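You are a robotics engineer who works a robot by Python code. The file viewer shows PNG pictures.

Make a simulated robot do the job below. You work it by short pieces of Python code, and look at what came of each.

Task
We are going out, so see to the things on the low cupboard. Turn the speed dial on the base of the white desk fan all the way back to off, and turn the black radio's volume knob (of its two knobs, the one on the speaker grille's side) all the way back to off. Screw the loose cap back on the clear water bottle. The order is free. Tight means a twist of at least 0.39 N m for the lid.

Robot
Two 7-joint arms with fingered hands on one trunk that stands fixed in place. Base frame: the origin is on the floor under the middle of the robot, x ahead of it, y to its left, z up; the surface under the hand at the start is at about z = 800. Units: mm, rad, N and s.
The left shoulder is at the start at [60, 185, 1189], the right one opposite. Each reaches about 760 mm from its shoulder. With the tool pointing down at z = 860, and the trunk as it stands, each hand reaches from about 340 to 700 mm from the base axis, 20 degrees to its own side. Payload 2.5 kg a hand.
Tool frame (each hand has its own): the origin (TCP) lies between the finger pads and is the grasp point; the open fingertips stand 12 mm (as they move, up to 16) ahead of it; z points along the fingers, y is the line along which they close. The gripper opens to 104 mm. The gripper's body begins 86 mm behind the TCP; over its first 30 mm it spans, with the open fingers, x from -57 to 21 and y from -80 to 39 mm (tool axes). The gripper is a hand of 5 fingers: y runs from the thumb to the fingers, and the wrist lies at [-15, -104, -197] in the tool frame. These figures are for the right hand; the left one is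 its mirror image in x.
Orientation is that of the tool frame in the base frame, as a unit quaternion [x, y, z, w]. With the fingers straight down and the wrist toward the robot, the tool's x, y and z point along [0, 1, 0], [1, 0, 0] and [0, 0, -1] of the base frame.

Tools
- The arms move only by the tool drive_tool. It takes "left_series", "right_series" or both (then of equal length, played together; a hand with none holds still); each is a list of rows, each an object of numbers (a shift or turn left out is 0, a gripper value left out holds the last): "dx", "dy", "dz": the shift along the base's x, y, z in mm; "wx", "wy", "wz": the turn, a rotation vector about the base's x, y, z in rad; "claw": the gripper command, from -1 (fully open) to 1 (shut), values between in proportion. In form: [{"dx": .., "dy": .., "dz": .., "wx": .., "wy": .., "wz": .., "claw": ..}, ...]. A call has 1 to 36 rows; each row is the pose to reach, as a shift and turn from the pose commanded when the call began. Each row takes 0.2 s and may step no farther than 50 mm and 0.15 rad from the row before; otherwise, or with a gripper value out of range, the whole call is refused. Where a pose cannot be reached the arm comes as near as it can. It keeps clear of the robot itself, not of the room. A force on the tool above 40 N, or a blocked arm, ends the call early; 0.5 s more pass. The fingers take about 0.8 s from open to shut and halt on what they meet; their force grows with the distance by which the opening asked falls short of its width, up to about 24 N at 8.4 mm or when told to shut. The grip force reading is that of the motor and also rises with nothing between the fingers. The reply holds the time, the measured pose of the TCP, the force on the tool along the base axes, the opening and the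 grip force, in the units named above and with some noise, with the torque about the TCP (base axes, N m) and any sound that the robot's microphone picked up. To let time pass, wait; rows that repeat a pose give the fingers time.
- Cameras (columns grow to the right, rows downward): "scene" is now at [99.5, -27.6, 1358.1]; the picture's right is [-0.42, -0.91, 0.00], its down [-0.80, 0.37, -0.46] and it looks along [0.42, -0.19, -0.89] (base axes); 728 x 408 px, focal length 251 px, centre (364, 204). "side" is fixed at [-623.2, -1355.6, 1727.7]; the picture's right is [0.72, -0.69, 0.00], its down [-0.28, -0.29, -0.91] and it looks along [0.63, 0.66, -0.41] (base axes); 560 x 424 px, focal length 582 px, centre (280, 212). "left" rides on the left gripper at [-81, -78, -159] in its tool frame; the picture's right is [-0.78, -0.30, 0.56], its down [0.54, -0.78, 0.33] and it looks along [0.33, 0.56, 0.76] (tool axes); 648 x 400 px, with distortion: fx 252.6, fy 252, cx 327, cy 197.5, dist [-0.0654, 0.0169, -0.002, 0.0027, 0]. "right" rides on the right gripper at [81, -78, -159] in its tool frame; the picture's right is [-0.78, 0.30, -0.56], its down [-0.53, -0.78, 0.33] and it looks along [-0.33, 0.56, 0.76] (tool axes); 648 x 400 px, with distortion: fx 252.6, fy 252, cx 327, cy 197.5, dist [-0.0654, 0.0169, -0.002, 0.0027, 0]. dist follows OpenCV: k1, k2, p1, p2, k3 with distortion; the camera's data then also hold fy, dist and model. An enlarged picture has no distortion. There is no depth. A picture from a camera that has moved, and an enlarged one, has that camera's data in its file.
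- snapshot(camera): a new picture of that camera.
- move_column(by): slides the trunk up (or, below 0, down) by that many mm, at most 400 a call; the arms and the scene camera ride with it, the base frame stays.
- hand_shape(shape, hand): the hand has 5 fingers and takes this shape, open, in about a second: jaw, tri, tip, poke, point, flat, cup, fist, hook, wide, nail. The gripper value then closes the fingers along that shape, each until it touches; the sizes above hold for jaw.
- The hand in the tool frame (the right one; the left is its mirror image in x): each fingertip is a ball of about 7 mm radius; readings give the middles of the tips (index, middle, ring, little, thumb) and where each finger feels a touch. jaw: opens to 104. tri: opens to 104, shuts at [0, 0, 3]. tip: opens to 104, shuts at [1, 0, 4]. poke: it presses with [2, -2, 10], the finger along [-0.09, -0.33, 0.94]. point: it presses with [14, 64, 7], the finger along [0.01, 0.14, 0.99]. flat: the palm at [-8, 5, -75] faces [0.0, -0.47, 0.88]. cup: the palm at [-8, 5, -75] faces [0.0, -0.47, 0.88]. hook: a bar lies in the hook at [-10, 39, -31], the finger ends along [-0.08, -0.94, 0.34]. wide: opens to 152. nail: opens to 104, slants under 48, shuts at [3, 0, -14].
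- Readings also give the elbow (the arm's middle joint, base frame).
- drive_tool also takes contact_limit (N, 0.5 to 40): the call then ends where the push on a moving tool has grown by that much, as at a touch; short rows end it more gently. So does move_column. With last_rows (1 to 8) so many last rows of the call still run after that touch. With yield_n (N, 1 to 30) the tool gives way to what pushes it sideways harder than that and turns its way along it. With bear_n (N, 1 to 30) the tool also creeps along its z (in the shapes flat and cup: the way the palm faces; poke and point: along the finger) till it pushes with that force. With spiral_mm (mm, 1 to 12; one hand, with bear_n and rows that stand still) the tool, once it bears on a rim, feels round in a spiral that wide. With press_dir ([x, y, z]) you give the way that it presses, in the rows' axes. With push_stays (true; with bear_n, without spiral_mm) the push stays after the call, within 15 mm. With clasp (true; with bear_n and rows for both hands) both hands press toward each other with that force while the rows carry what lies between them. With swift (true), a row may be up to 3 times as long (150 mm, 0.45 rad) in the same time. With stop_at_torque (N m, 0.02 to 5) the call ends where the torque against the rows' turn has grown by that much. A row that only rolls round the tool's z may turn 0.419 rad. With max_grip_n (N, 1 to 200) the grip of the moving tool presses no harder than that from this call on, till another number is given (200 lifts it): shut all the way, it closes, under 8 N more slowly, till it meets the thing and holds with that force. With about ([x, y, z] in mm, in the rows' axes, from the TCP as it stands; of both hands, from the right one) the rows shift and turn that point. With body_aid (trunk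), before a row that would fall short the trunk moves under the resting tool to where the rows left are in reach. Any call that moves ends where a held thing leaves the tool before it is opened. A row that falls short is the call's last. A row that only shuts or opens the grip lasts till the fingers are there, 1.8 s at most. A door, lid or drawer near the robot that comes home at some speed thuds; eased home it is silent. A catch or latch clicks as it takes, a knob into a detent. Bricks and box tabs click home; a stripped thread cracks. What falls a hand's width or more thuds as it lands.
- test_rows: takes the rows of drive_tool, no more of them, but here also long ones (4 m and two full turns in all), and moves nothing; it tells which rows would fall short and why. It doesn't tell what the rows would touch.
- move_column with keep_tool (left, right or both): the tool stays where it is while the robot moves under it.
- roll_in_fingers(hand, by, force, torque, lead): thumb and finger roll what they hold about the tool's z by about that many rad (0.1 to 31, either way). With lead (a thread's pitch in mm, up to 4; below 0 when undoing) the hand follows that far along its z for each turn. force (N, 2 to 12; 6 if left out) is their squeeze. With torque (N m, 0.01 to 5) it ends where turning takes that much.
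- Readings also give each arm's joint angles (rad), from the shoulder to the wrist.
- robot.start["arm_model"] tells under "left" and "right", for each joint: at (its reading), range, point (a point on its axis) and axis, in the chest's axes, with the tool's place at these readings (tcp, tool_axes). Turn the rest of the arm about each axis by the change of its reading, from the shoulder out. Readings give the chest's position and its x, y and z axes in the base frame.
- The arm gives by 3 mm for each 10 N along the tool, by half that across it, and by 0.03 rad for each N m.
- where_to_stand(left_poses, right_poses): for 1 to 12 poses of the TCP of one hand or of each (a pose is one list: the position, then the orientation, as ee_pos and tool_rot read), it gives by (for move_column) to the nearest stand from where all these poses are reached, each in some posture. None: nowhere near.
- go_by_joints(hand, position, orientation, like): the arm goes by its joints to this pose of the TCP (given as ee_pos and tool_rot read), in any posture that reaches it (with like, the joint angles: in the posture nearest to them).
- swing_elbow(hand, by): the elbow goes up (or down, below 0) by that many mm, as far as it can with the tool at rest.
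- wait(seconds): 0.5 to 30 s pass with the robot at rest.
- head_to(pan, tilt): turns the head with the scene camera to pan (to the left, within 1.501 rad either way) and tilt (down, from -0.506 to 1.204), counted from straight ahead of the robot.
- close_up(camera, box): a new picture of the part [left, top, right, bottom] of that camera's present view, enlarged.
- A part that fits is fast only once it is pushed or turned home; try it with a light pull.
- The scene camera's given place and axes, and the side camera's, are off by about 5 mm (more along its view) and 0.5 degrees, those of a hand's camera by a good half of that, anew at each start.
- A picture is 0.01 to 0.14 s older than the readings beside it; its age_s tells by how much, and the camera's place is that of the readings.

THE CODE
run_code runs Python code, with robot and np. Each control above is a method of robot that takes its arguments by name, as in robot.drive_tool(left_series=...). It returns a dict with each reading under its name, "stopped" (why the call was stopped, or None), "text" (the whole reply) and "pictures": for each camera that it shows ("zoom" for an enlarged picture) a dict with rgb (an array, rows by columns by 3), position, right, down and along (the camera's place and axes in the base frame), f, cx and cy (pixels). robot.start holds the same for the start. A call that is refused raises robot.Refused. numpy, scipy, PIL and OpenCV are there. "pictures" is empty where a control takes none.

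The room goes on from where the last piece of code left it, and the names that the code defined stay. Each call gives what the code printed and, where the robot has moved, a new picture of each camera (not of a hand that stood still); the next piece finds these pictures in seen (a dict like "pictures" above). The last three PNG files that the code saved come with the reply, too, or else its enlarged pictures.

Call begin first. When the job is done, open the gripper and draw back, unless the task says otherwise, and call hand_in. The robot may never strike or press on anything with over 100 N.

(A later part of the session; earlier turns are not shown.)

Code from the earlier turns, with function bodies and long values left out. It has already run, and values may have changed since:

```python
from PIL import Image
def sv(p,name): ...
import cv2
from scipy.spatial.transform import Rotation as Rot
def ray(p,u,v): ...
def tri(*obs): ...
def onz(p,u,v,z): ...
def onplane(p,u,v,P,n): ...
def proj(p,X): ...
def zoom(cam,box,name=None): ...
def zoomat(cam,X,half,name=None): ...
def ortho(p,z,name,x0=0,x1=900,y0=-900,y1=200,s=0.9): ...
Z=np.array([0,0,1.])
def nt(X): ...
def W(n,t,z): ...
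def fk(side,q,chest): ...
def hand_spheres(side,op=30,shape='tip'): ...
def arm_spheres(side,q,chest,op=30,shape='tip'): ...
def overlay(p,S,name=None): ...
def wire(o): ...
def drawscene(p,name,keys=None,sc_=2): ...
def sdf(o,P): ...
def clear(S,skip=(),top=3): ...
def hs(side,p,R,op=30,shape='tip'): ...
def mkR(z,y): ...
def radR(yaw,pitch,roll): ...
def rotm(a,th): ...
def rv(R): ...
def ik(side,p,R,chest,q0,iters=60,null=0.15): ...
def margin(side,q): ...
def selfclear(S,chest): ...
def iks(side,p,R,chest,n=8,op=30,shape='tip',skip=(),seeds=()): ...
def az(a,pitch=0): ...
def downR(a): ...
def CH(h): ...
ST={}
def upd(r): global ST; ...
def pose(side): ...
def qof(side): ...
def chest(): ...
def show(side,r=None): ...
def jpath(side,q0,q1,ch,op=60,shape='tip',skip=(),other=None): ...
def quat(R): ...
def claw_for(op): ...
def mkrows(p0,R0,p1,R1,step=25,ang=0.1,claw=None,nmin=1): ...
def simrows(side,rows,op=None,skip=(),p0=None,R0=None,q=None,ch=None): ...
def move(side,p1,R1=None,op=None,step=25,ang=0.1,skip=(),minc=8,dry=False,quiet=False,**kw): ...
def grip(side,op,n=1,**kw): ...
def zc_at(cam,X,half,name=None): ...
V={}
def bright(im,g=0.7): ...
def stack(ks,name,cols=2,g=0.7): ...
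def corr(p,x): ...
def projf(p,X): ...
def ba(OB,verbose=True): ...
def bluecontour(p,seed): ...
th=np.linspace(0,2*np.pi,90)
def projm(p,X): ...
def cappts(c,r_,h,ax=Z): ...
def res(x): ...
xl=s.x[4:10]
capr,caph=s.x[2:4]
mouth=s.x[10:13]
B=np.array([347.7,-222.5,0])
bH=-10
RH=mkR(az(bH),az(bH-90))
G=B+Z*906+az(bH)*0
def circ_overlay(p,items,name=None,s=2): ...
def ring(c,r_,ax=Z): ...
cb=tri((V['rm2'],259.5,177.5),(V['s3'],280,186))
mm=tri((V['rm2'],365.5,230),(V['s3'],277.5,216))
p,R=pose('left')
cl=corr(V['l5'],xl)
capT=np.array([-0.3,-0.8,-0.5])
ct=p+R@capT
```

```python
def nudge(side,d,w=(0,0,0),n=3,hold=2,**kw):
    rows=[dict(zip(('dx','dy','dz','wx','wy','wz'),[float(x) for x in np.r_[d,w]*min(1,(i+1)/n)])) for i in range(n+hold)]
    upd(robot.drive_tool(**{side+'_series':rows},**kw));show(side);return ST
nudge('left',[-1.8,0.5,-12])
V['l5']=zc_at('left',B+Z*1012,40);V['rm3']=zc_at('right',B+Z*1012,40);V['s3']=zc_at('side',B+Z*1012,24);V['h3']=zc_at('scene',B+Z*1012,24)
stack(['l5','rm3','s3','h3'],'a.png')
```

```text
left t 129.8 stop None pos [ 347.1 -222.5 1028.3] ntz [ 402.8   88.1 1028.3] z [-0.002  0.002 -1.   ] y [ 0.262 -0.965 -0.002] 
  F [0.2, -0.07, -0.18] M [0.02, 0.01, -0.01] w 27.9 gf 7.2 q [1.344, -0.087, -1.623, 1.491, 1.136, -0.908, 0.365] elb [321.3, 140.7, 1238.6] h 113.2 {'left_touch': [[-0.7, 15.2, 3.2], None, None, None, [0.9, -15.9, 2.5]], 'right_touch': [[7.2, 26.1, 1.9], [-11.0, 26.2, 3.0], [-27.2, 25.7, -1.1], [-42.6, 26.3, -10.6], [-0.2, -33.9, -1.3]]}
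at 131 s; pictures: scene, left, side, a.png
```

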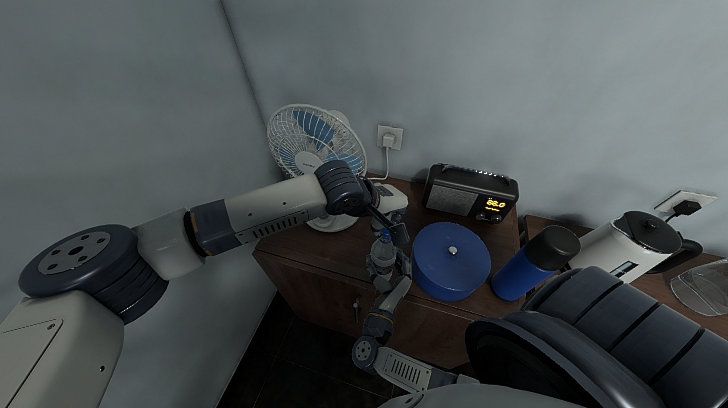

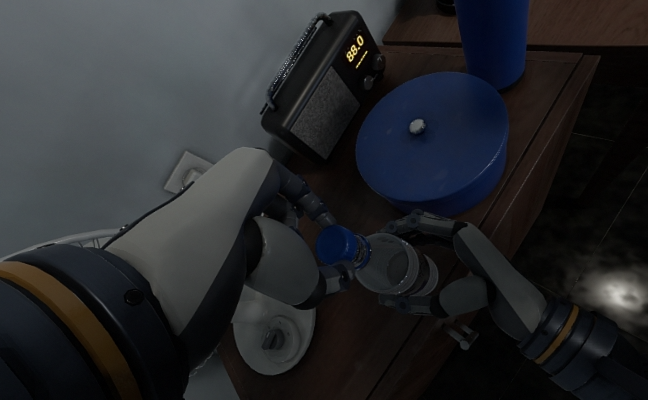

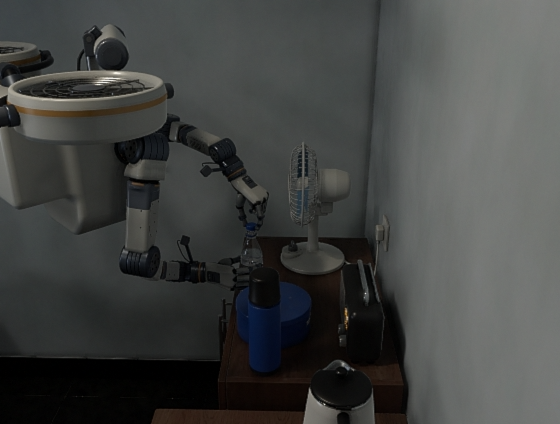

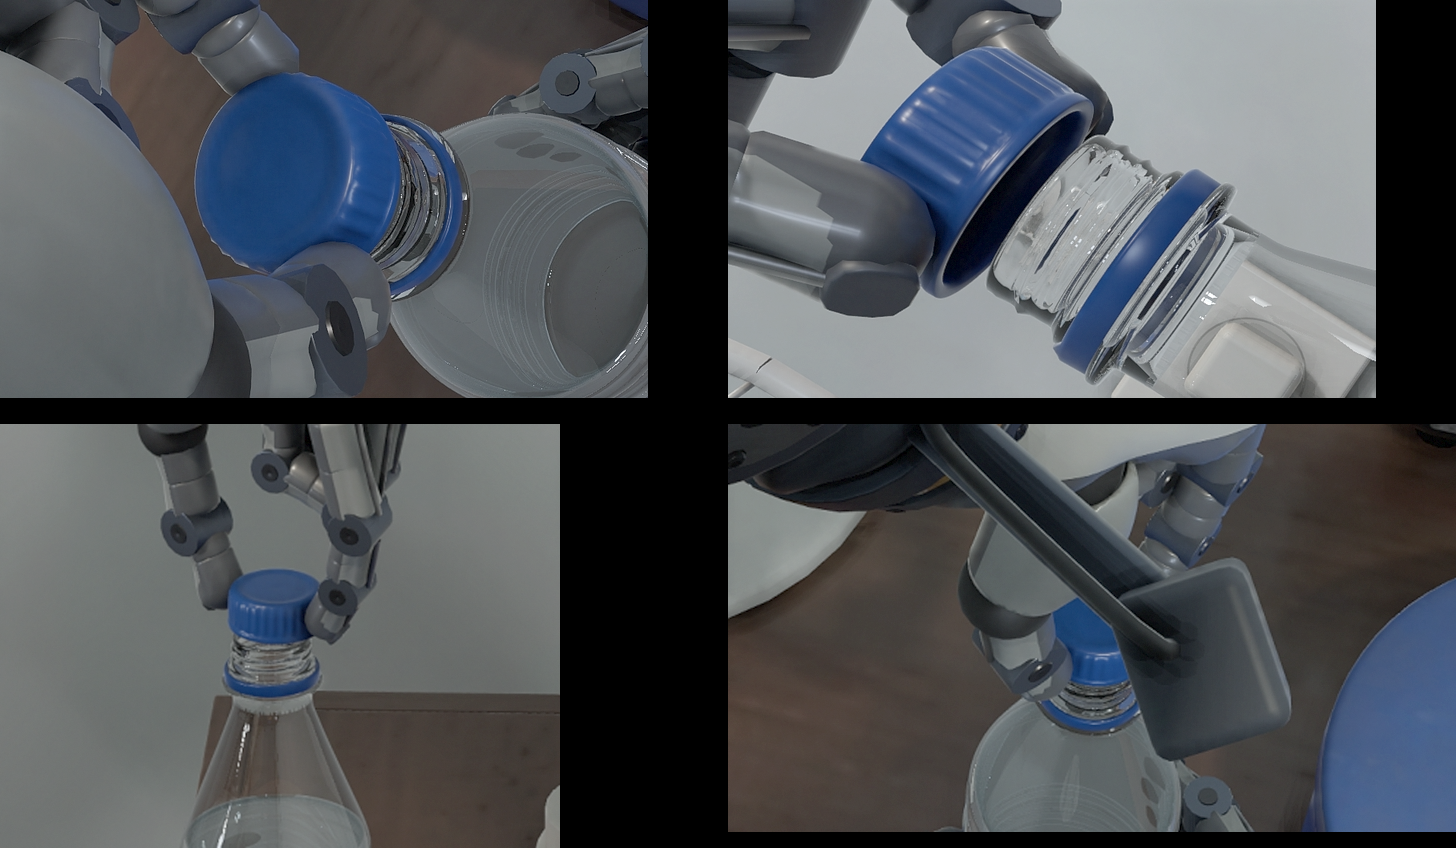

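```python
cb=tri((V['rm3'],281.5,197.5),(V['s3'],274,200));mm=tri((V['rm3'],317.5,210),(V['s3'],272,212))
d=cb[0]-mm[0];print(cb,mm,d)
nudge('left',[-d[0],-d[1],-1.0],n=2,hold=2)
rows=[{'dz':-0.8*(i+1)} for i in range(18)]
upd(robot.drive_tool(left_series=rows,contact_limit=2.0));show('left');show('right')
V['l5']=zc_at('left',B+Z*1012,40);V['rm4']=zc_at('right',B+Z*1012,40);V['s3']=zc_at('side',B+Z*1012,24)
stack(['l5','rm4','s3'],'a.png')
```

```text
(array([ 347.8, -219.7, 1015.4]), [1.3, 1.3]) (array([ 346.6, -220. , 1011.3]), [1.1, 1.1]) [1.2 0.3 4.1]
left t 133.5 stop None pos [ 346.1 -222.9 1026.5] ntz [ 402.3   87.1 1026.5] z [-0.002  0.002 -1.   ] y [ 0.262 -0.965 -0.002] 
  F [-0.16, -0.19, -0.44] M [0.0, 0.0, -0.04] w 28.0 gf 7.3 q [1.34, -0.089, -1.625, 1.492, 1.131, -0.908, 0.37] elb [321.3, 140.7, 1238.6] h 113.2 {'left_touch': [[-0.1, 14.9, 2.8], None, None, None, [1.2, -16.3, 2.2]], 'right_touch': [[5.8, 26.0, 3.2], [-10.5, 26.1, 2.8], [-26.0, 25.6, -1.4], [-42.9, 24.6, -11.1], [-0.4, -34.1, -0.9]]}
left t 137.1 stop stopped in row 15 (left hand): the force on the tool changed by as much as was asked; the commanded pose now lies on the row's line, as far along as the tool got pos [ 345.4 -223.  1018.1] ntz [ 401.9   86.5 1018.1] z [-0.002  0.002 -1.   ] y [ 0.264 -0.965 -0.002] 
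  F [-0.9, 0.8, 1.7] M [-0.06, 0.02, 0.04] w 25.7 gf 7.5 q [1.288, -0.087, -1.593, 1.485, 1.089, -0.932, 0.344] elb [314.2, 140.0, 1226.4] h 110.9 {'left_touch': [[-0.7, 13.4, 3.7], None, None, None, [-0.3, -17.4, 2.1]], 'right_touch': [[5.0, 25.9, 3.5], [-11.7, 26.3, 2.5], [-27.7, 26.6, -0.7], [-42.6, 26.0, -9.5], [-0.2, -34.1, -0.4]], 'stopped in row 15 (left hand)': "the force on the tool changed by as much as was asked; the commanded pose now lies on the row's line, as far along as the tool got"}
right t 137.1 stop stopped in row 15 (left hand): the force on the tool changed by as much as was asked; the commanded pose now lies on the row's line, as far along as the tool got pos [ 348.9 -225.4  905.1] ntz [406.1  87.3 905.1] z [ 0.985 -0.175 -0.004] y [-0.175 -0.985  0.006] 
  F [0.1, -1.1, 0.4] M [-0.06, 0.06, 0.01] w 51.5 gf 14.7 q [-0.298, 0.131, -0.559, 1.361, 1.433, 1.442, 0.529] elb [-2.2, -207.7, 1037.8] h 110.9 {'left_touch': [[-0.7, 13.4, 3.7], None, None, None, [-0.3, -17.4, 2.1]], 'right_touch': [[5.0, 25.9, 3.5], [-11.7, 26.3, 2.5], [-27.7, 26.6, -0.7], [-42.6, 26.0, -9.5], [-0.2, -34.1, -0.4]], 'stopped in row 15 (left hand)': "the force on the tool changed by as much as was asked; the commanded pose now lies on the row's line, as far along as the tool got"}
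at 138 s; pictures: scene, left, side, a.png
```

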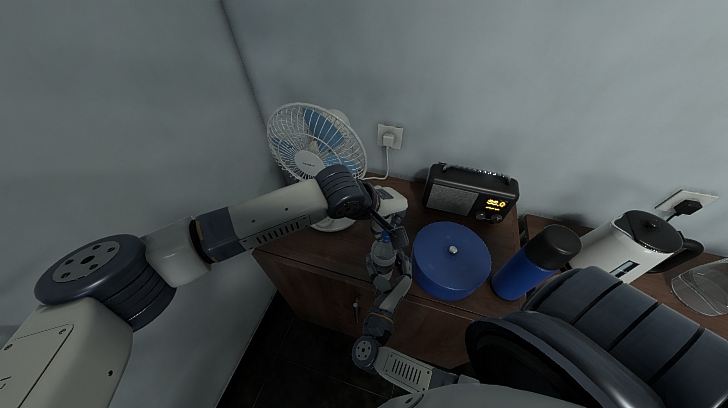

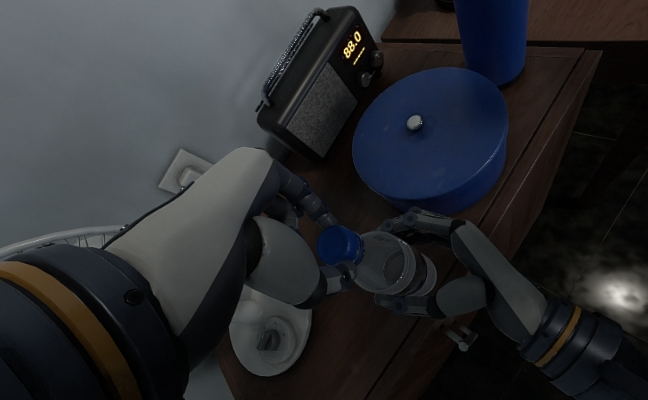

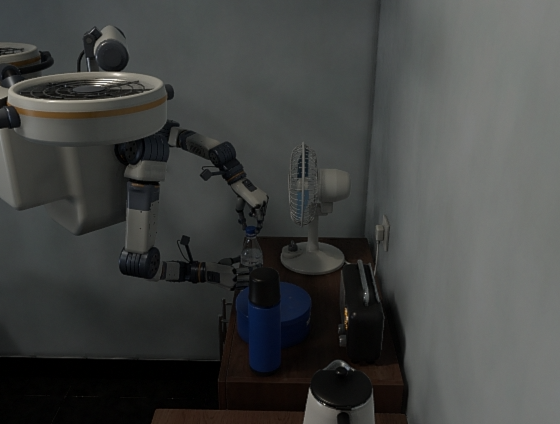

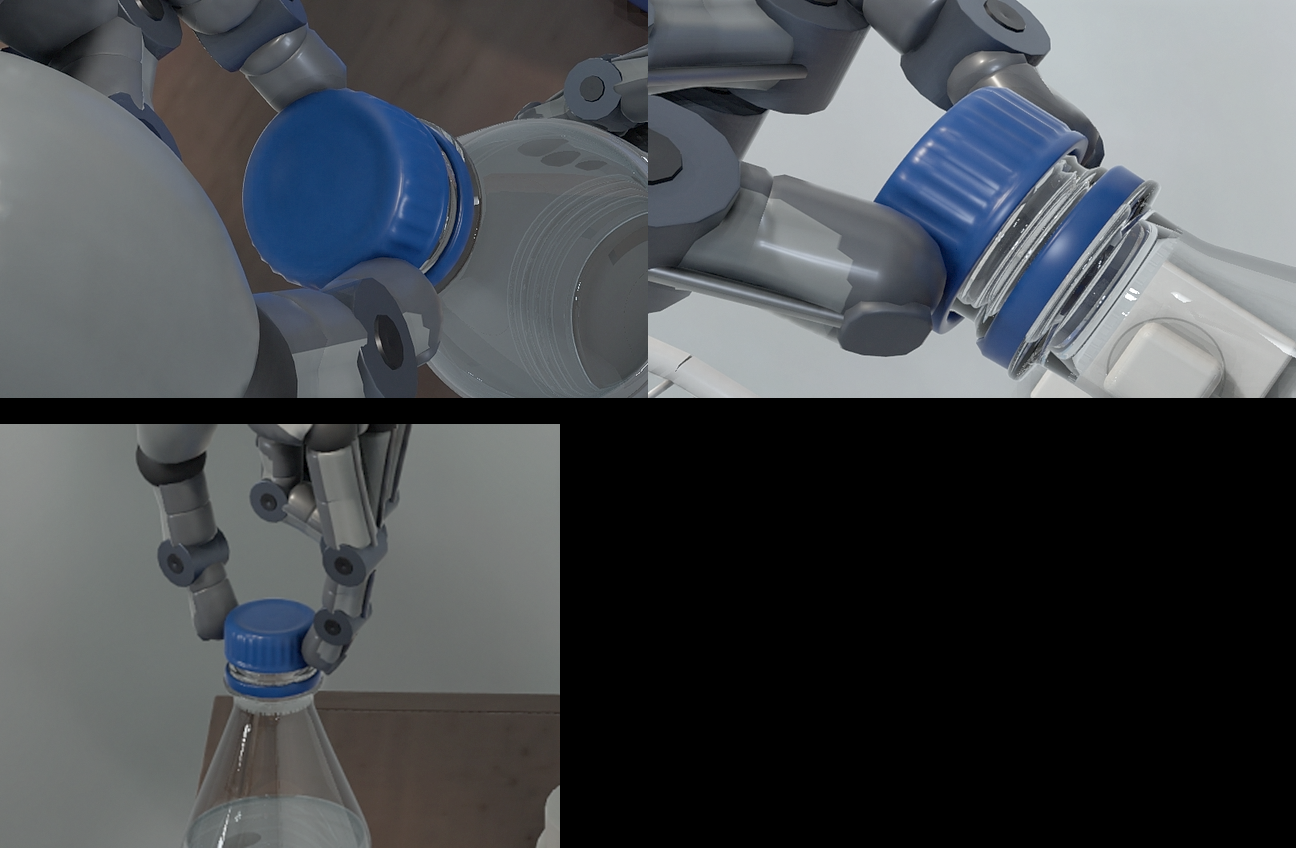

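```python
def tail(r=None):
    r=r or ST
    print([l for l in r['text'].split('\n') if not l.startswith(('left_','right_','chest','trunk','head','time_s'))])
def show(side,r=None):
    r=r or ST;p=np.array(r[side+'_ee_pos']);R=Rot.from_quat(r[side+'_tool_rot']).as_matrix()
    print(side,'t',r['time_s'],'pos',p,'ntz',nt(p),'z',R[:,2].round(3),'y',R[:,1].round(3),'\n  F',r.get(side+'_mean force',r[side+'_force']),'M',r[side+'_moment'],'w',r[side+'_grip_width'],'gf',r[side+'_grasp_force'],'q',r[side+'_joint angles'],'h',round(r['chest position'][2]-1189,1),'touch',r.get(side+'_touch'))
    x=[l for l in r['text'].split('\n') if not l.startswith(('left_','right_','chest','trunk','head','time_s')) and 'joints allow' not in l]
    if x: print('  ',x)
upd(robot.roll_in_fingers(hand='left',by=2.0,force=6,torque=0.25,lead=3.0));show('left');show('right')
def capviews(name='a.png'):
    V['l5']=zc_at('left',B+Z*1012,40);V['rm4']=zc_at('right',B+Z*1008,40);V['s3']=zc_at('side',B+Z*1012,24);V['r5']=zc_at('right',B+Z*920,110)
    stack(['l5','rm4','s3','r5'],name)
capviews()
```

```text
left t 150.6 pos [ 345.9 -222.4 1014.7] ntz [ 401.8   87.3 1014.7] z [-0.002  0.002 -1.   ] y [ 0.264 -0.965 -0.002] 
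  F [0.4, 0.8, -0.1] M [0.02, 0.0, -0.01] w 30.5 gf 0.1 q [1.286, -0.087, -1.595, 1.484, 1.089, -0.93, 0.342] h 111.0 touch None
   ['fingers rolled: 2.007', 'strokes: 5']
right t 150.6 pos [ 348.8 -225.4  905. ] ntz [406.   87.3 905. ] z [ 0.985 -0.175 -0.001] y [-0.175 -0.985  0.006] 
  F [0.8, -0.3, -0.4] M [-0.07, -0.01, 0.0] w 50.6 gf 15.0 q [-0.298, 0.131, -0.559, 1.36, 1.431, 1.442, 0.532] h 111.0 touch [[6.3, 26.5, 4.5], [-11.3, 25.5, 3.7], [-26.5, 26.2, -0.5], [-43.2, 25.2, -11.3], [-0.4, -33.6, -1.0]]
   ['fingers rolled: 2.007', 'strokes: 5']
at 152 s; pictures: scene, left, side, a.png
```

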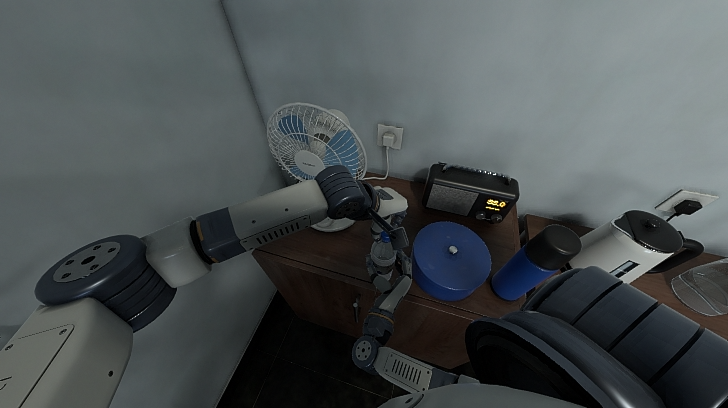

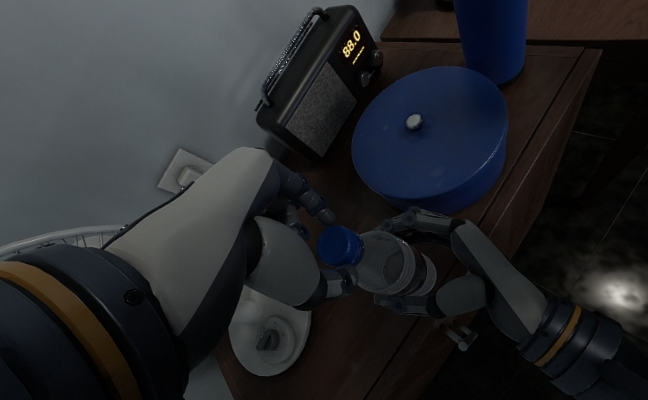

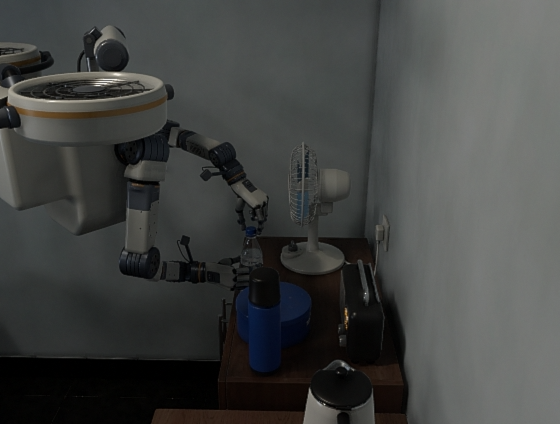

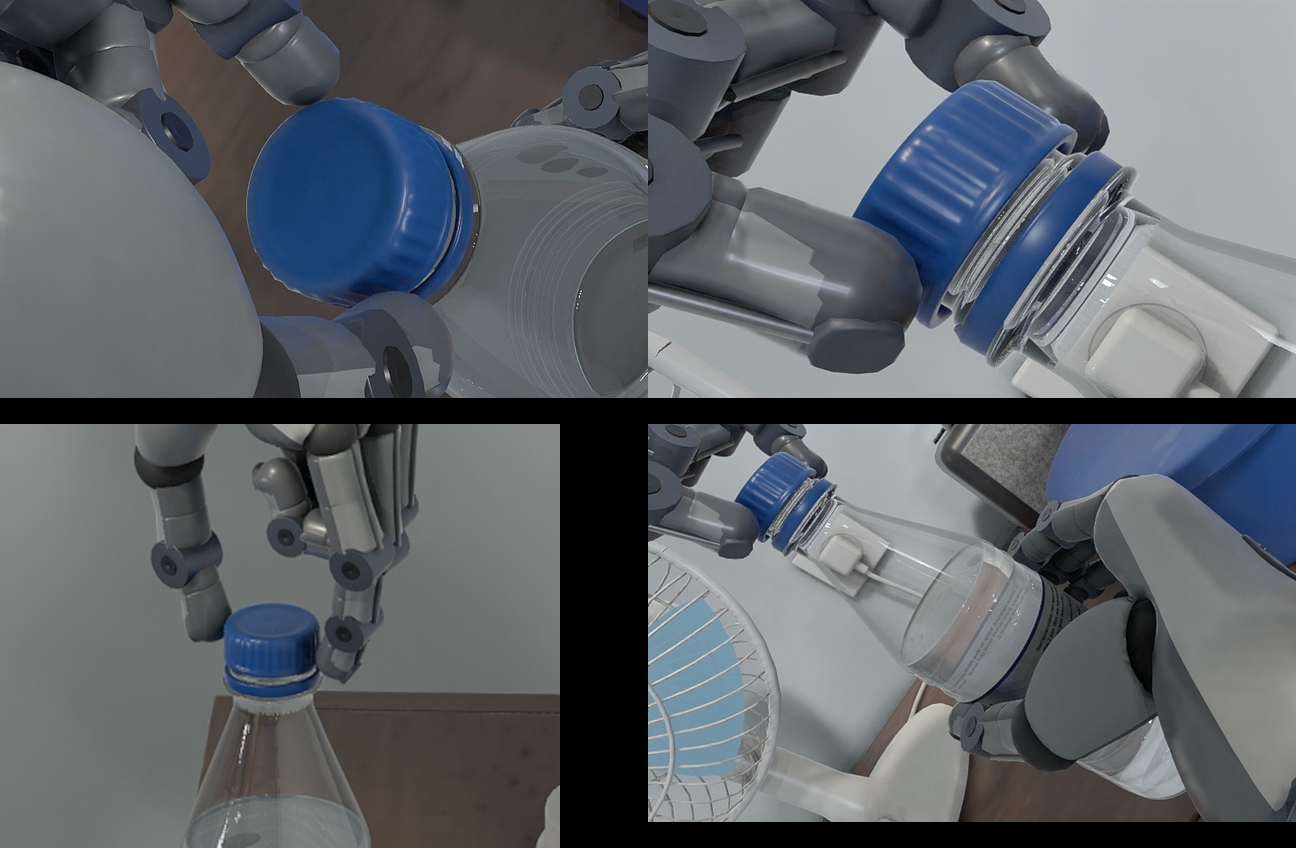

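```python
nudge('left',[0,0,1.5],n=1,hold=1)
upd(robot.roll_in_fingers(hand='left',by=5.0,force=8,torque=0.2,lead=2.7));show('left');show('right')
capviews()
```

```text
left t 154.1 pos [ 345.7 -222.1 1018.9] ntz [ 401.5   87.4 1018.9] z [-0.002  0.002 -1.   ] y [ 0.262 -0.965 -0.002] 
  F [-0.5, -0.2, 0.4] M [-0.01, 0.03, 0.01] w 31.6 gf 0.0 q [1.29, -0.087, -1.592, 1.485, 1.093, -0.935, 0.342] h 111.0 touch None
left t 178.6 pos [ 345.5 -222.3 1019.1] ntz [ 401.5   87.1 1019.1] z [-0.002  0.002 -1.   ] y [ 0.264 -0.965 -0.002] 
  F [-0.24, -0.3, 0.05] M [0.04, 0.02, -0.01] w 32.5 gf 0.0 q [1.29, -0.087, -1.592, 1.485, 1.093, -0.935, 0.342] h 111.0 touch None
   ['fingers rolled: 4.992', 'strokes: 11']
right t 178.6 pos [ 348.6 -225.4  905.1] ntz [405.9  87.1 905.1] z [ 0.985 -0.175 -0.001] y [-0.175 -0.985  0.006] 
  F [0.17, 0.52, -0.05] M [-0.09, 0.02, -0.03] w 51.1 gf 15.0 q [-0.298, 0.131, -0.559, 1.361, 1.431, 1.442, 0.531] h 111.0 touch [[5.5, 26.3, 3.3], [-10.6, 26.2, 3.0], [-27.3, 26.3, -0.5], [-42.9, 25.6, -9.9], [-0.4, -34.5, -1.4]]
   ['fingers rolled: 4.992', 'strokes: 11']
at 179 s; pictures: scene, side, a.png
```

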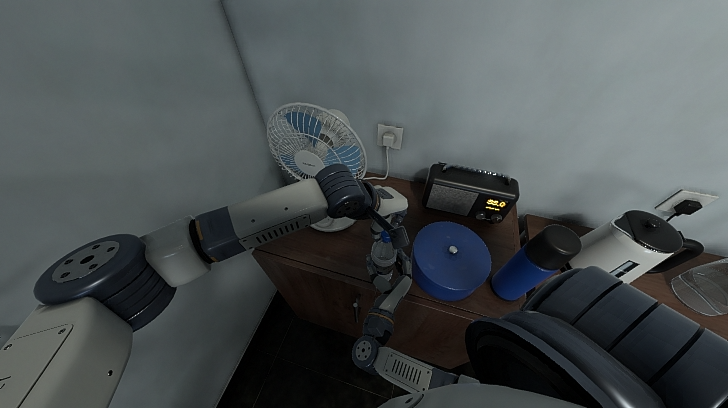

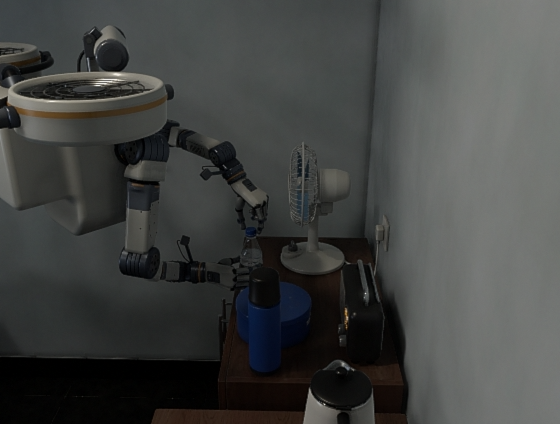

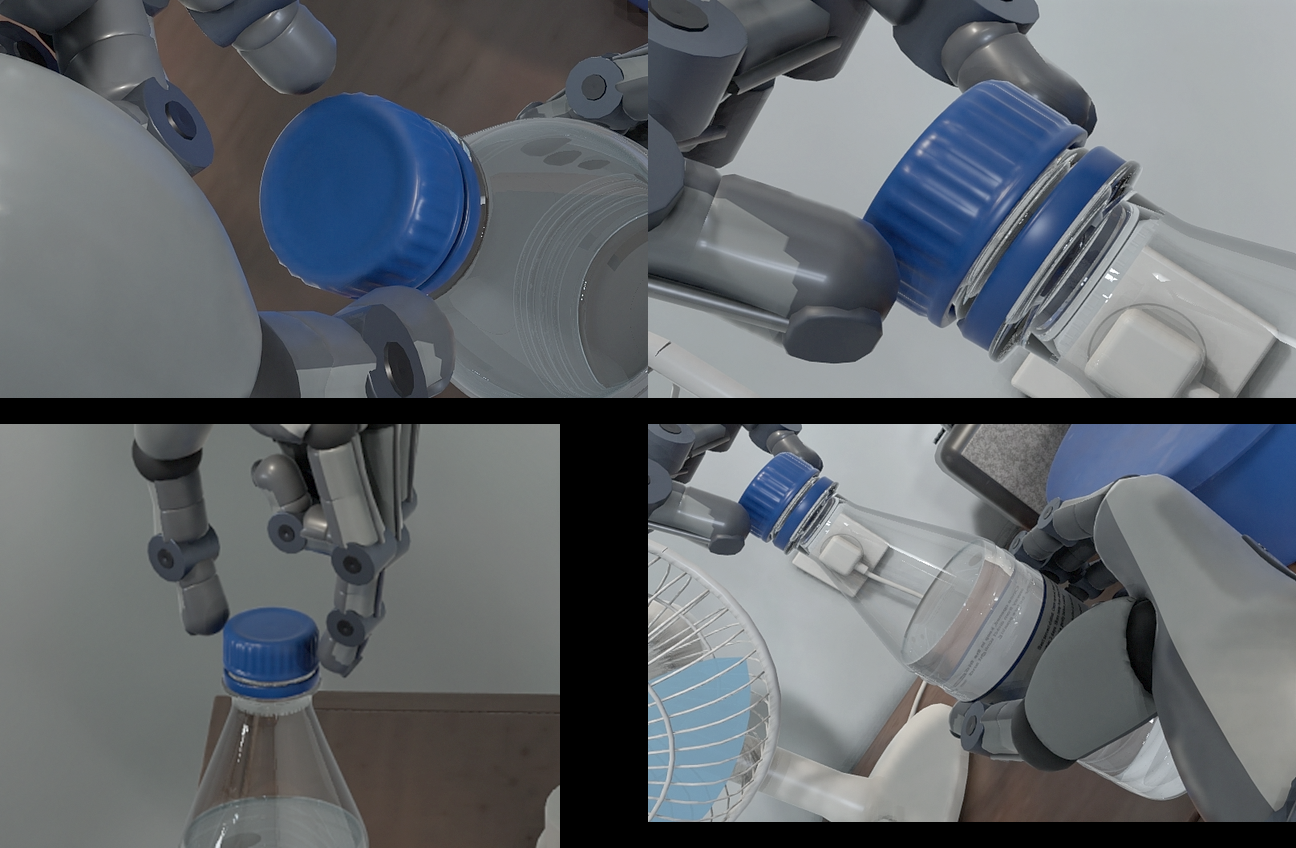

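```python
nudge('left',[0.3,0,-3.5],n=2,hold=2)
upd(robot.roll_in_fingers(hand='left',by=5.0,force=8,torque=0.2,lead=2.7));show('left');show('right')
capviews()
```

```text
left t 182.3 pos [ 344.8 -220.9 1014.2] ntz [ 400.    87.6 1014.2] z [-0.002  0.002 -1.   ] y [ 0.262 -0.965 -0.002] 
  F [-0.33, -0.44, -0.13] M [-0.02, 0.01, 0.04] w 34.6 gf 0.1 q [1.281, -0.089, -1.595, 1.48, 1.086, -0.929, 0.34] h 111.0 touch None
left t 229.0 pos [ 345.1 -221.3 1014.1] ntz [ 400.5   87.5 1014.1] z [-0.002 -0.002 -1.   ] y [-0.256 -0.967  0.002] 
  F [0.58, -0.21, -0.15] M [0.01, -0.01, 0.0] w 38.9 gf 0.1 q [1.176, -0.168, -1.403, 1.194, 1.468, -1.079, -0.592] h 111.9 touch None
   ['fingers rolled: 5.009', 'strokes: 9']
right t 229.0 pos [ 348.9 -225.4  905.2] ntz [406.1  87.3 905.2] z [ 0.985 -0.172 -0.001] y [-0.172 -0.985  0.006] 
  F [-0.35, 0.19, 0.35] M [-0.05, -0.03, -0.01] w 49.8 gf 14.6 q [-0.297, 0.129, -0.559, 1.353, 1.431, 1.442, 0.536] h 111.9 touch [[4.9, 25.8, 2.9], [-10.9, 24.9, 2.9], [-26.9, 26.1, -0.9], [-42.3, 24.6, -10.5], [0.2, -33.9, -2.7]]
   ['fingers rolled: 5.009', 'strokes: 9']
at 230 s; pictures: scene, left, side, a.png
```

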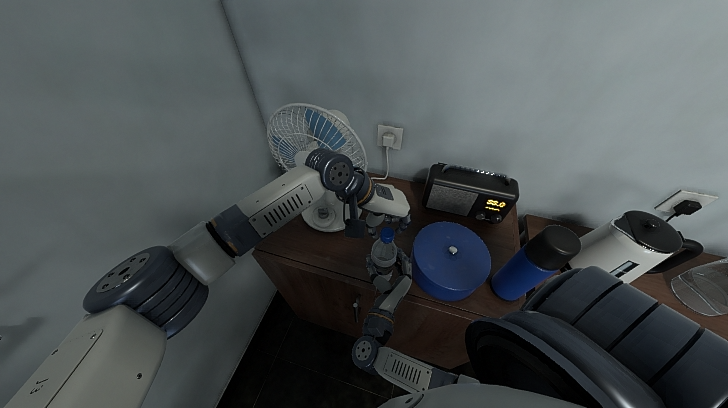

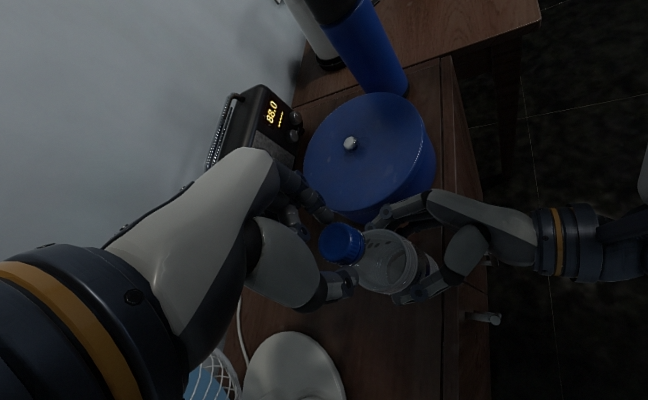

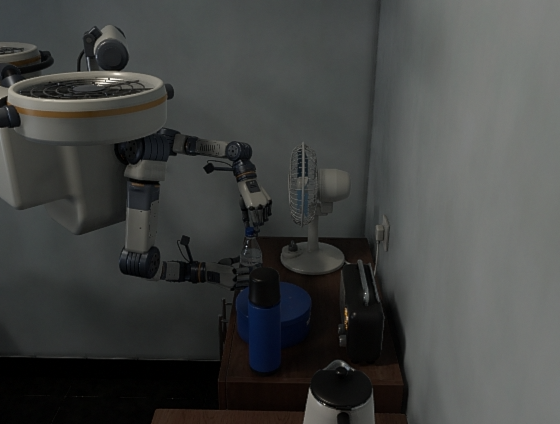

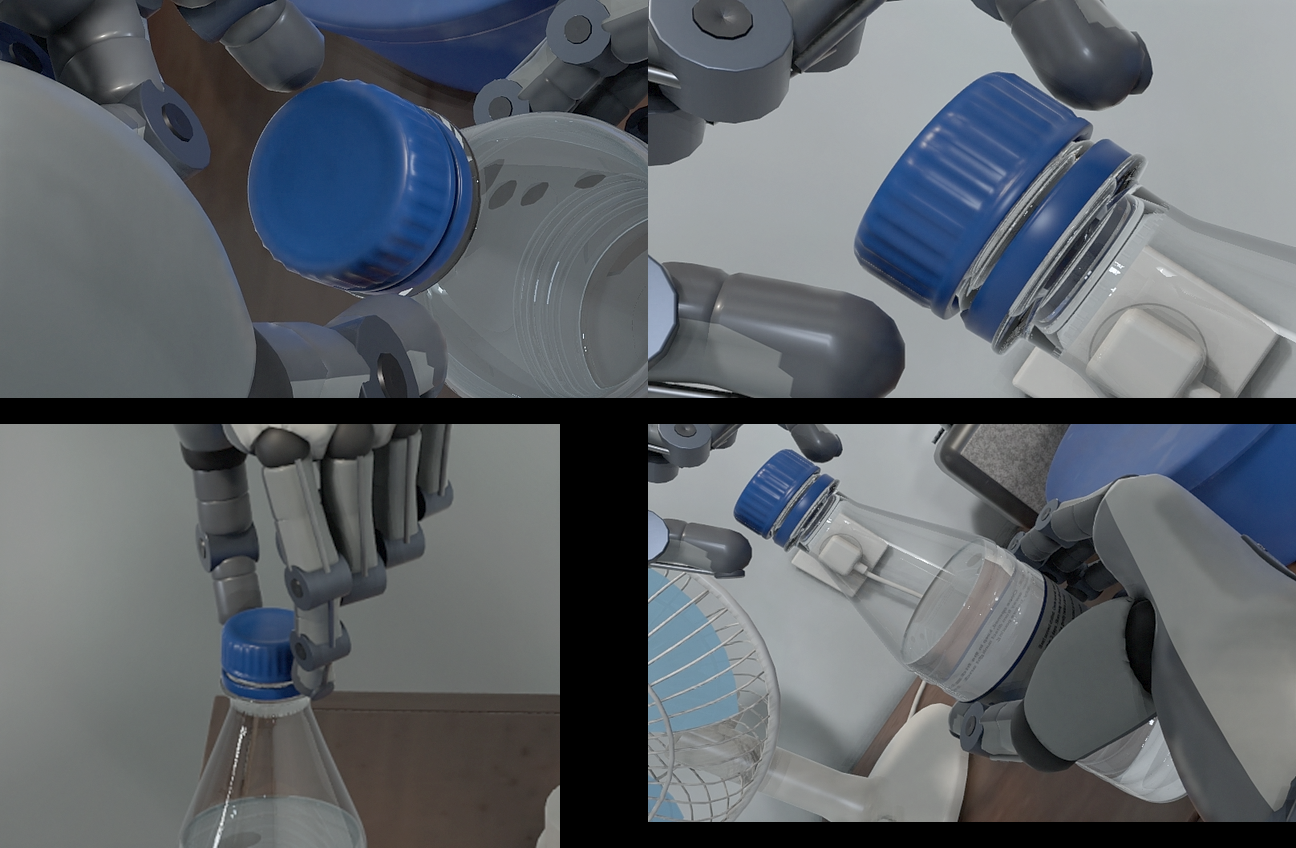

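```python
p,R=pose('left');cp=corr(V['l5'],xl)
c0=onz(cp,332,182,1016.3);print('cap top centre',c0)
rows=[{'wz':0.13*(i+1),'claw':claw_for(44)} for i in range(6)]+[{'wz':0.78}]*2
upd(robot.drive_tool(left_series=rows));show('left')
upd(robot.drive_tool(left_series=[{'claw':1.0}]*3,max_grip_n=6));show('left');show('right');print(ST['left_fingertips'])
capviews()
```

```text
cap top centre [ 346.1 -221.5 1016.3]
left t 233.8 pos [ 346.9 -224.4 1014.1] ntz [ 404.    86.6 1014.1] z [ 0.002 -0.001 -1.   ] y [ 0.502 -0.865  0.002] 
  F [-0.13, 0.04, 0.02] M [0.0, -0.01, -0.01] w 43.2 gf 0.1 q [1.222, -0.11, -1.566, 1.553, 0.817, -1.087, 0.707] h 109.9 touch None
left t 235.6 pos [ 347.1 -224.6 1014.1] ntz [ 404.3   86.6 1014.1] z [ 0.002 -0.001 -1.   ] y [ 0.502 -0.865  0.002] 
  F [0.26, -0.07, 0.11] M [0.0, -0.01, 0.03] w 27.6 gf 6.3 q [1.222, -0.112, -1.566, 1.55, 0.819, -1.087, 0.705] h 109.9 touch [[-1.1, 11.7, 2.2], None, None, None, [-0.5, -19.3, 3.6]]
right t 235.6 pos [ 348.7 -225.4  905.2] ntz [406.   87.2 905.2] z [ 0.985 -0.175 -0.001] y [-0.175 -0.985  0.006] 
  F [0.13, 0.22, 0.41] M [-0.08, -0.04, -0.02] w 49.9 gf 14.8 q [-0.302, 0.133, -0.559, 1.368, 1.431, 1.442, 0.527] h 109.9 touch [[6.4, 24.5, 3.0], [-12.5, 25.6, 2.8], [-25.8, 24.8, -0.2], [-42.5, 25.3, -11.4], [0.0, -34.7, -2.0]]
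[[-1.0, 17.4, 3.7], [9.4, -2.8, -53.2], [25.2, -7.1, -61.1], [35.7, -6.6, -67.3], [-0.3, -23.4, 2.9]]
at 236 s; pictures: scene, left, side, a.png
```

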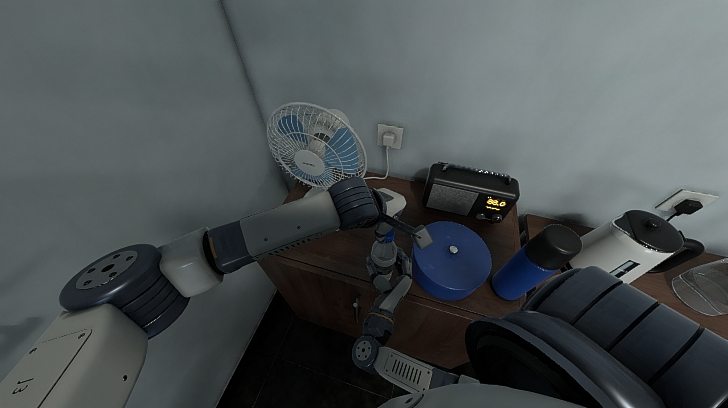

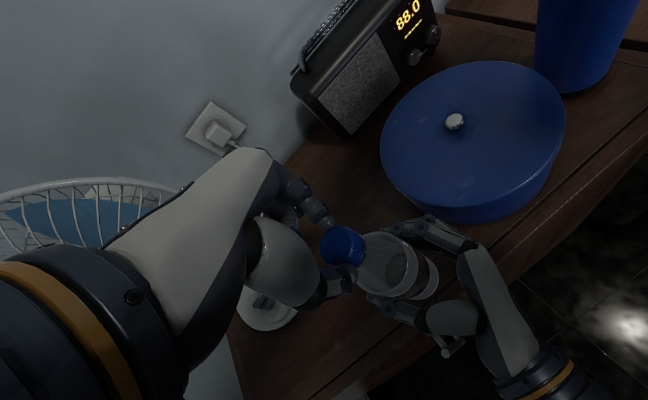

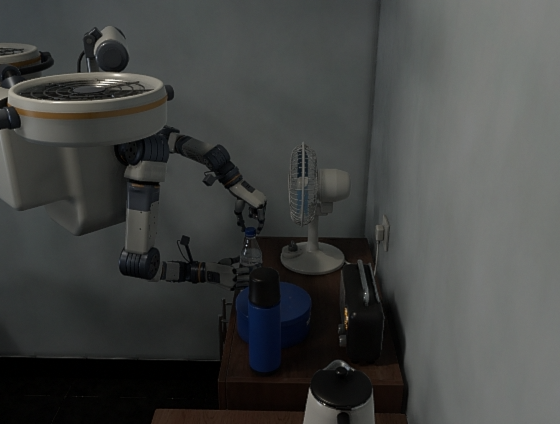

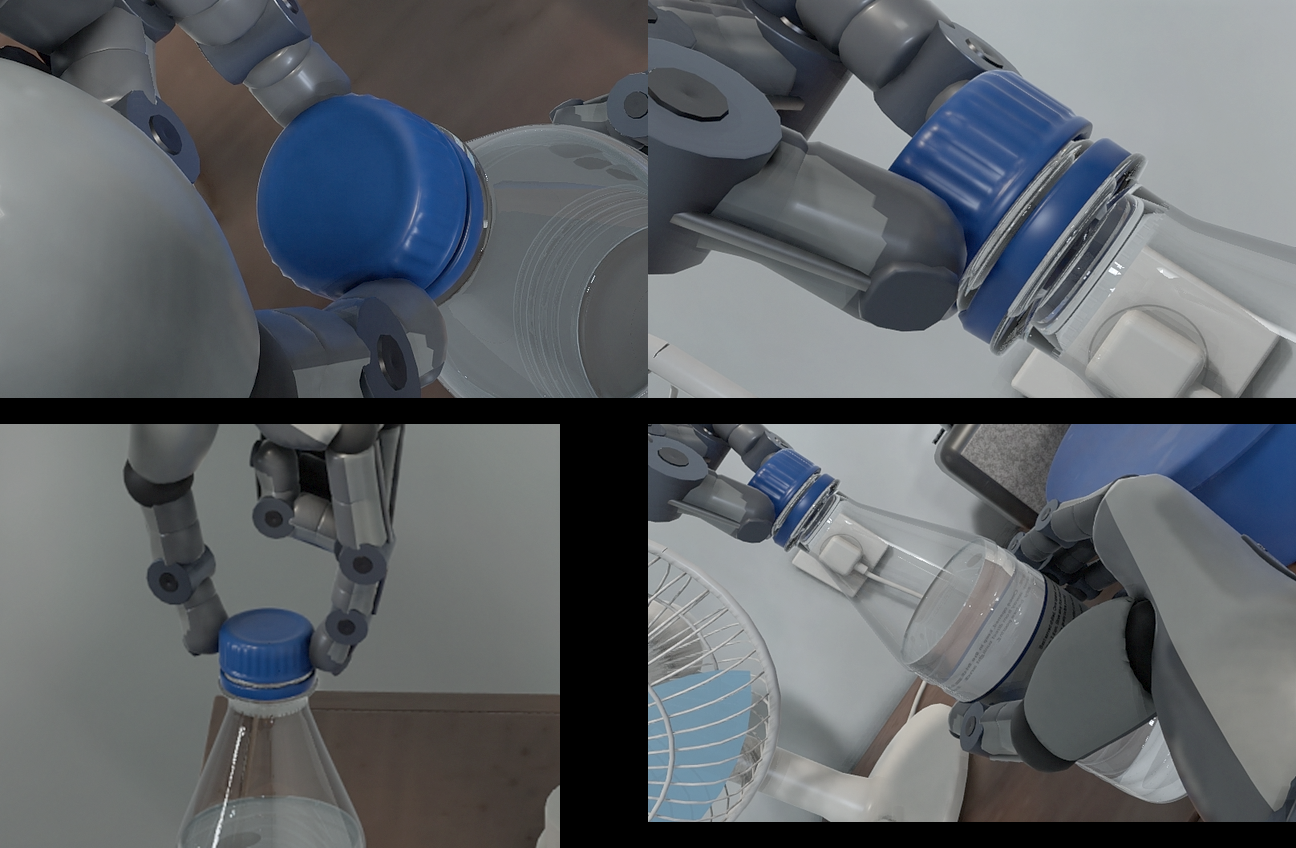

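```python
grip('left',42)
nudge('left',[-0.5,0.5,-0.5],[0,0,-0.08],n=2,hold=1)
upd(robot.drive_tool(left_series=[{'claw':1.0}]*3,max_grip_n=6));show('left')
upd(robot.drive_tool(right_series=[{'claw':1.0}]*2,max_grip_n=20))
upd(robot.drive_tool(left_series=[{'claw':1.0}]*3,max_grip_n=200));show('left');show('right')
def yaw(side): 
    R=pose(side)[1];return round(float(np.degrees(np.arctan2(R[1,1],R[0,1]))),1)
def moments(n=4):
    L=[];Rr=[]
    for i in range(n):
        upd(robot.wait(seconds=0.5));L.append(ST['left_moment']);Rr.append(ST['right_moment'])
    return np.mean(L,0).round(3),np.mean(Rr,0).round(3)
print('zero',moments())
for i in range(3):
    upd(robot.drive_tool(left_series=[{'wz':-0.03},{'wz':-0.06},{'wz':-0.06}],stop_at_torque=0.3))
    print(yaw('left'),ST['stopped'],ST['left_moment'],ST['right_moment'],ST['left_force'],ST['left_grasp_force'],ST.get('left_touch'),moments(2));tail()
    if ST['left_moment'][2]>0.3: break
capviews()
```

```text
left t 240.5 pos [ 346.6 -223.2 1013.7] ntz [ 402.9   87.3 1013.7] z [ 0.004 -0.001 -1.   ] y [ 0.427 -0.904  0.003] 
  F [-1.0, 0.0, 0.2] M [0.0, 0.0, -0.01] w 41.7 gf 0.0 q [1.227, -0.099, -1.566, 1.539, 0.881, -1.04, 0.592] h 109.9 touch None
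left t 242.1 pos [ 346.4 -223.3 1013.2] ntz [ 402.8   87.  1013.2] z [ 0.002 -0.002 -1.   ] y [ 0.427 -0.904  0.002] 
  F [0.07, -0.02, -0.13] M [0.04, 0.02, 0.01] w 26.7 gf 5.7 q [1.227, -0.099, -1.566, 1.538, 0.881, -1.038, 0.593] h 109.9 touch [[0.1, 13.0, 4.4], None, None, None, [0.6, -17.9, 3.3]]
left t 243.9 pos [ 346.3 -223.2 1013.3] ntz [ 402.7   87.  1013.3] z [ 0.002 -0.002 -1.   ] y [ 0.427 -0.904  0.002] 
  F [0.28, -0.05, 0.04] M [0.0, -0.02, -0.03] w 21.3 gf 23.9 q [1.227, -0.099, -1.566, 1.539, 0.88, -1.04, 0.593] h 109.9 touch [[0.0, 13.3, 4.5], None, None, None, [1.2, -17.1, 2.8]]
right t 243.9 pos [ 348.9 -225.5  905.3] ntz [406.2  87.3 905.3] z [ 0.985 -0.175 -0.001] y [-0.175 -0.985  0.009] 
  F [-0.19, -0.51, 0.83] M [-0.15, 0.03, -0.04] w 49.2 gf 20.0 q [-0.3, 0.131, -0.557, 1.367, 1.431, 1.442, 0.525] h 109.9 touch [[5.7, 25.4, 3.3], [-11.4, 24.7, 3.1], [-27.0, 25.1, -1.0], [-42.4, 24.7, -11.6], [0.3, -34.2, -3.3]]
zero (array([ 0.022,  0.02 , -0.005]), array([-0.098,  0.038,  0.003]))
-67.7 None [0.04, 0.03, 0.09] [-0.11, 0.05, -0.02] [0.5, 0.1, 0.9] 23.8 [[0.1, 13.8, 3.9], None, None, None, [-1.4, -16.5, 3.1]] (array([ 0.005, -0.025,  0.085]), array([-0.06 ,  0.025, -0.07 ]))
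[]
-71.0 None [-0.03, -0.03, 0.14] [-0.06, 0.03, -0.14] [1.1, 0.9, 0.3] 24.2 [[-0.2, 13.4, 4.4], None, None, None, [-2.0, -17.5, 2.9]] (array([-0.01, -0.01,  0.13]), array([-0.05,  0.  , -0.14]))
[]
-74.5 None [-0.04, 0.0, 0.19] [-0.06, 0.04, -0.15] [1.0, -0.1, -0.8] 23.5 [[-0.5, 13.9, 3.6], None, None, None, [-1.7, -17.5, 2.9]] (array([-0.005, -0.045,  0.18 ]), array([-0.055,  0.045, -0.185]))
[]
at 253 s; pictures: scene, left, side, a.png
```

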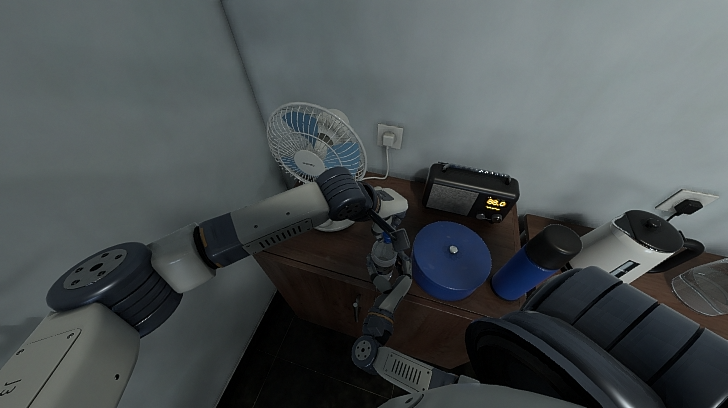

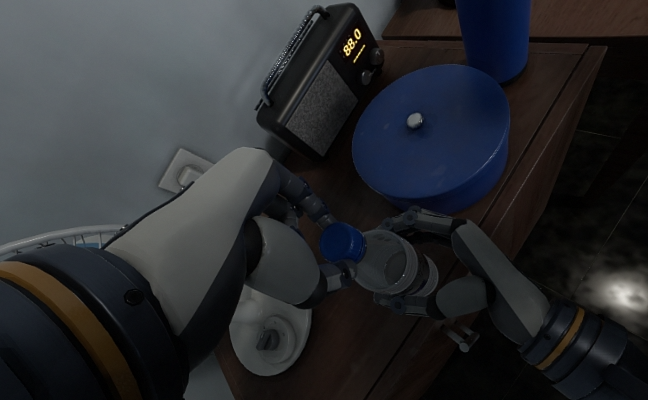

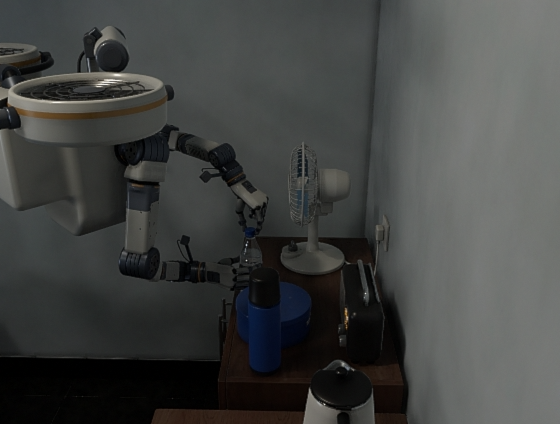

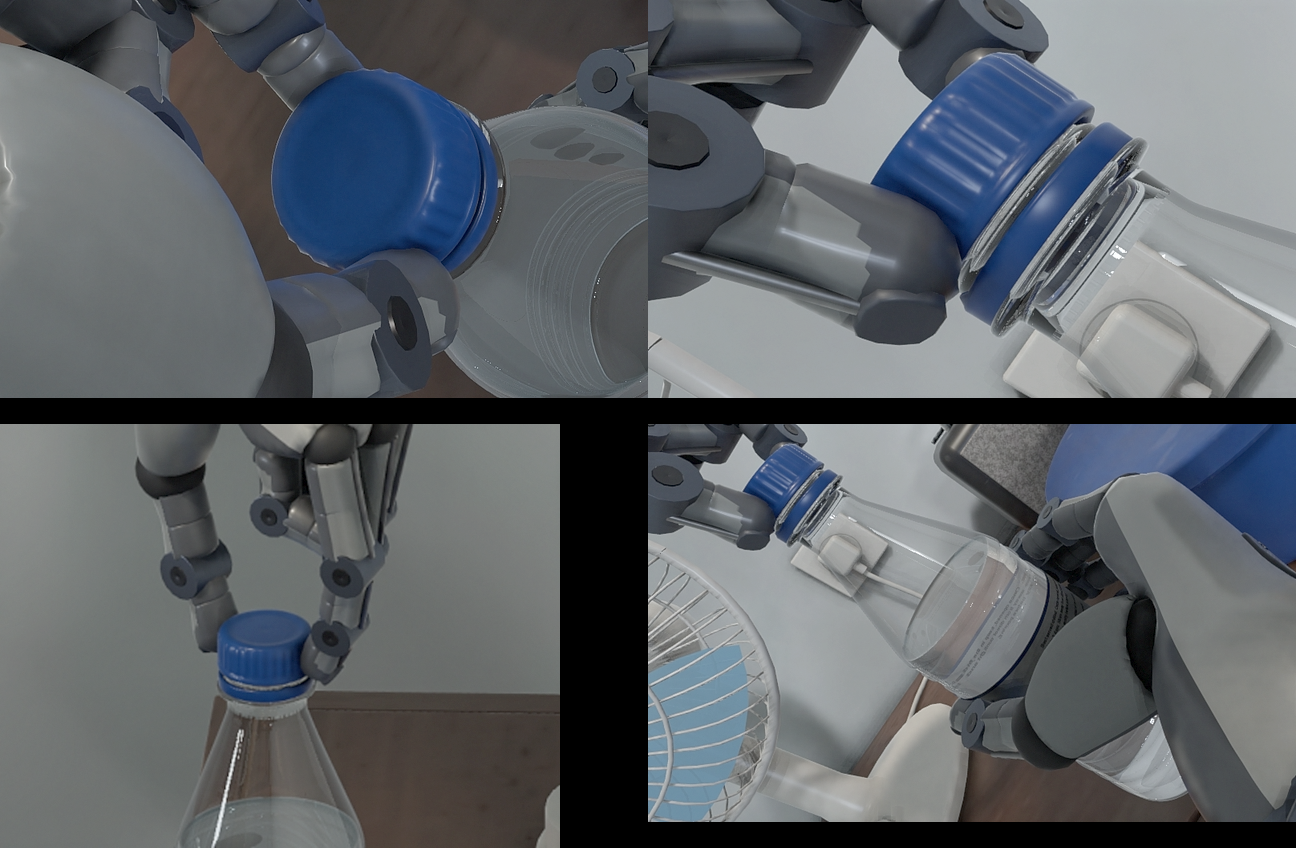

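```python
for i in range(8):
    upd(robot.drive_tool(left_series=[{'wz':-0.03},{'wz':-0.06},{'wz':-0.06}],stop_at_torque=0.3))
    ml,mr=moments(2)
    print(yaw('left'),ST['left_ee_pos'],ST['left_mean force'],ST['left_grasp_force'],ST.get('left_touch'),ml,mr);tail()
    if ml[2]>0.48 or ST.get('left_touch') is None or np.linalg.norm(ST['left_mean force'])>6: break
capviews()
```

```text
-77.9 [346.5, -223.7, 1013.6] [0.48, 0.07, -0.81] 23.8 [[-0.8, 14.2, 5.3], None, None, None, [-2.5, -17.1, 2.8]] [-0.005 -0.015  0.235] [-0.075  0.035 -0.23 ]
[]
-81.1 [345.4, -223.6, 1013.7] [0.97, -0.84, -0.4] 24.3 [[-0.9, 13.6, 4.7], None, None, None, [-1.5, -16.1, 2.8]] [-0.05  -0.035  0.305] [-0.125  0.    -0.285]
[]
-84.6 [345.5, -223.8, 1013.8] [0.32, -0.1, -0.31] 24.1 [[-0.6, 13.9, 3.6], None, None, None, [0.4, -16.4, 3.1]] [-0.04  -0.025  0.345] [-0.05   0.055 -0.345]
[]
-88.6 [346.6, -226.3, 1014.8] [1.77, -3.65, -0.62] 24.0 None [-0.01 -0.01  0.04] [-0.37  -0.035  0.01 ]
[]
at 265 s; pictures: scene, right, left, side, a.png
```

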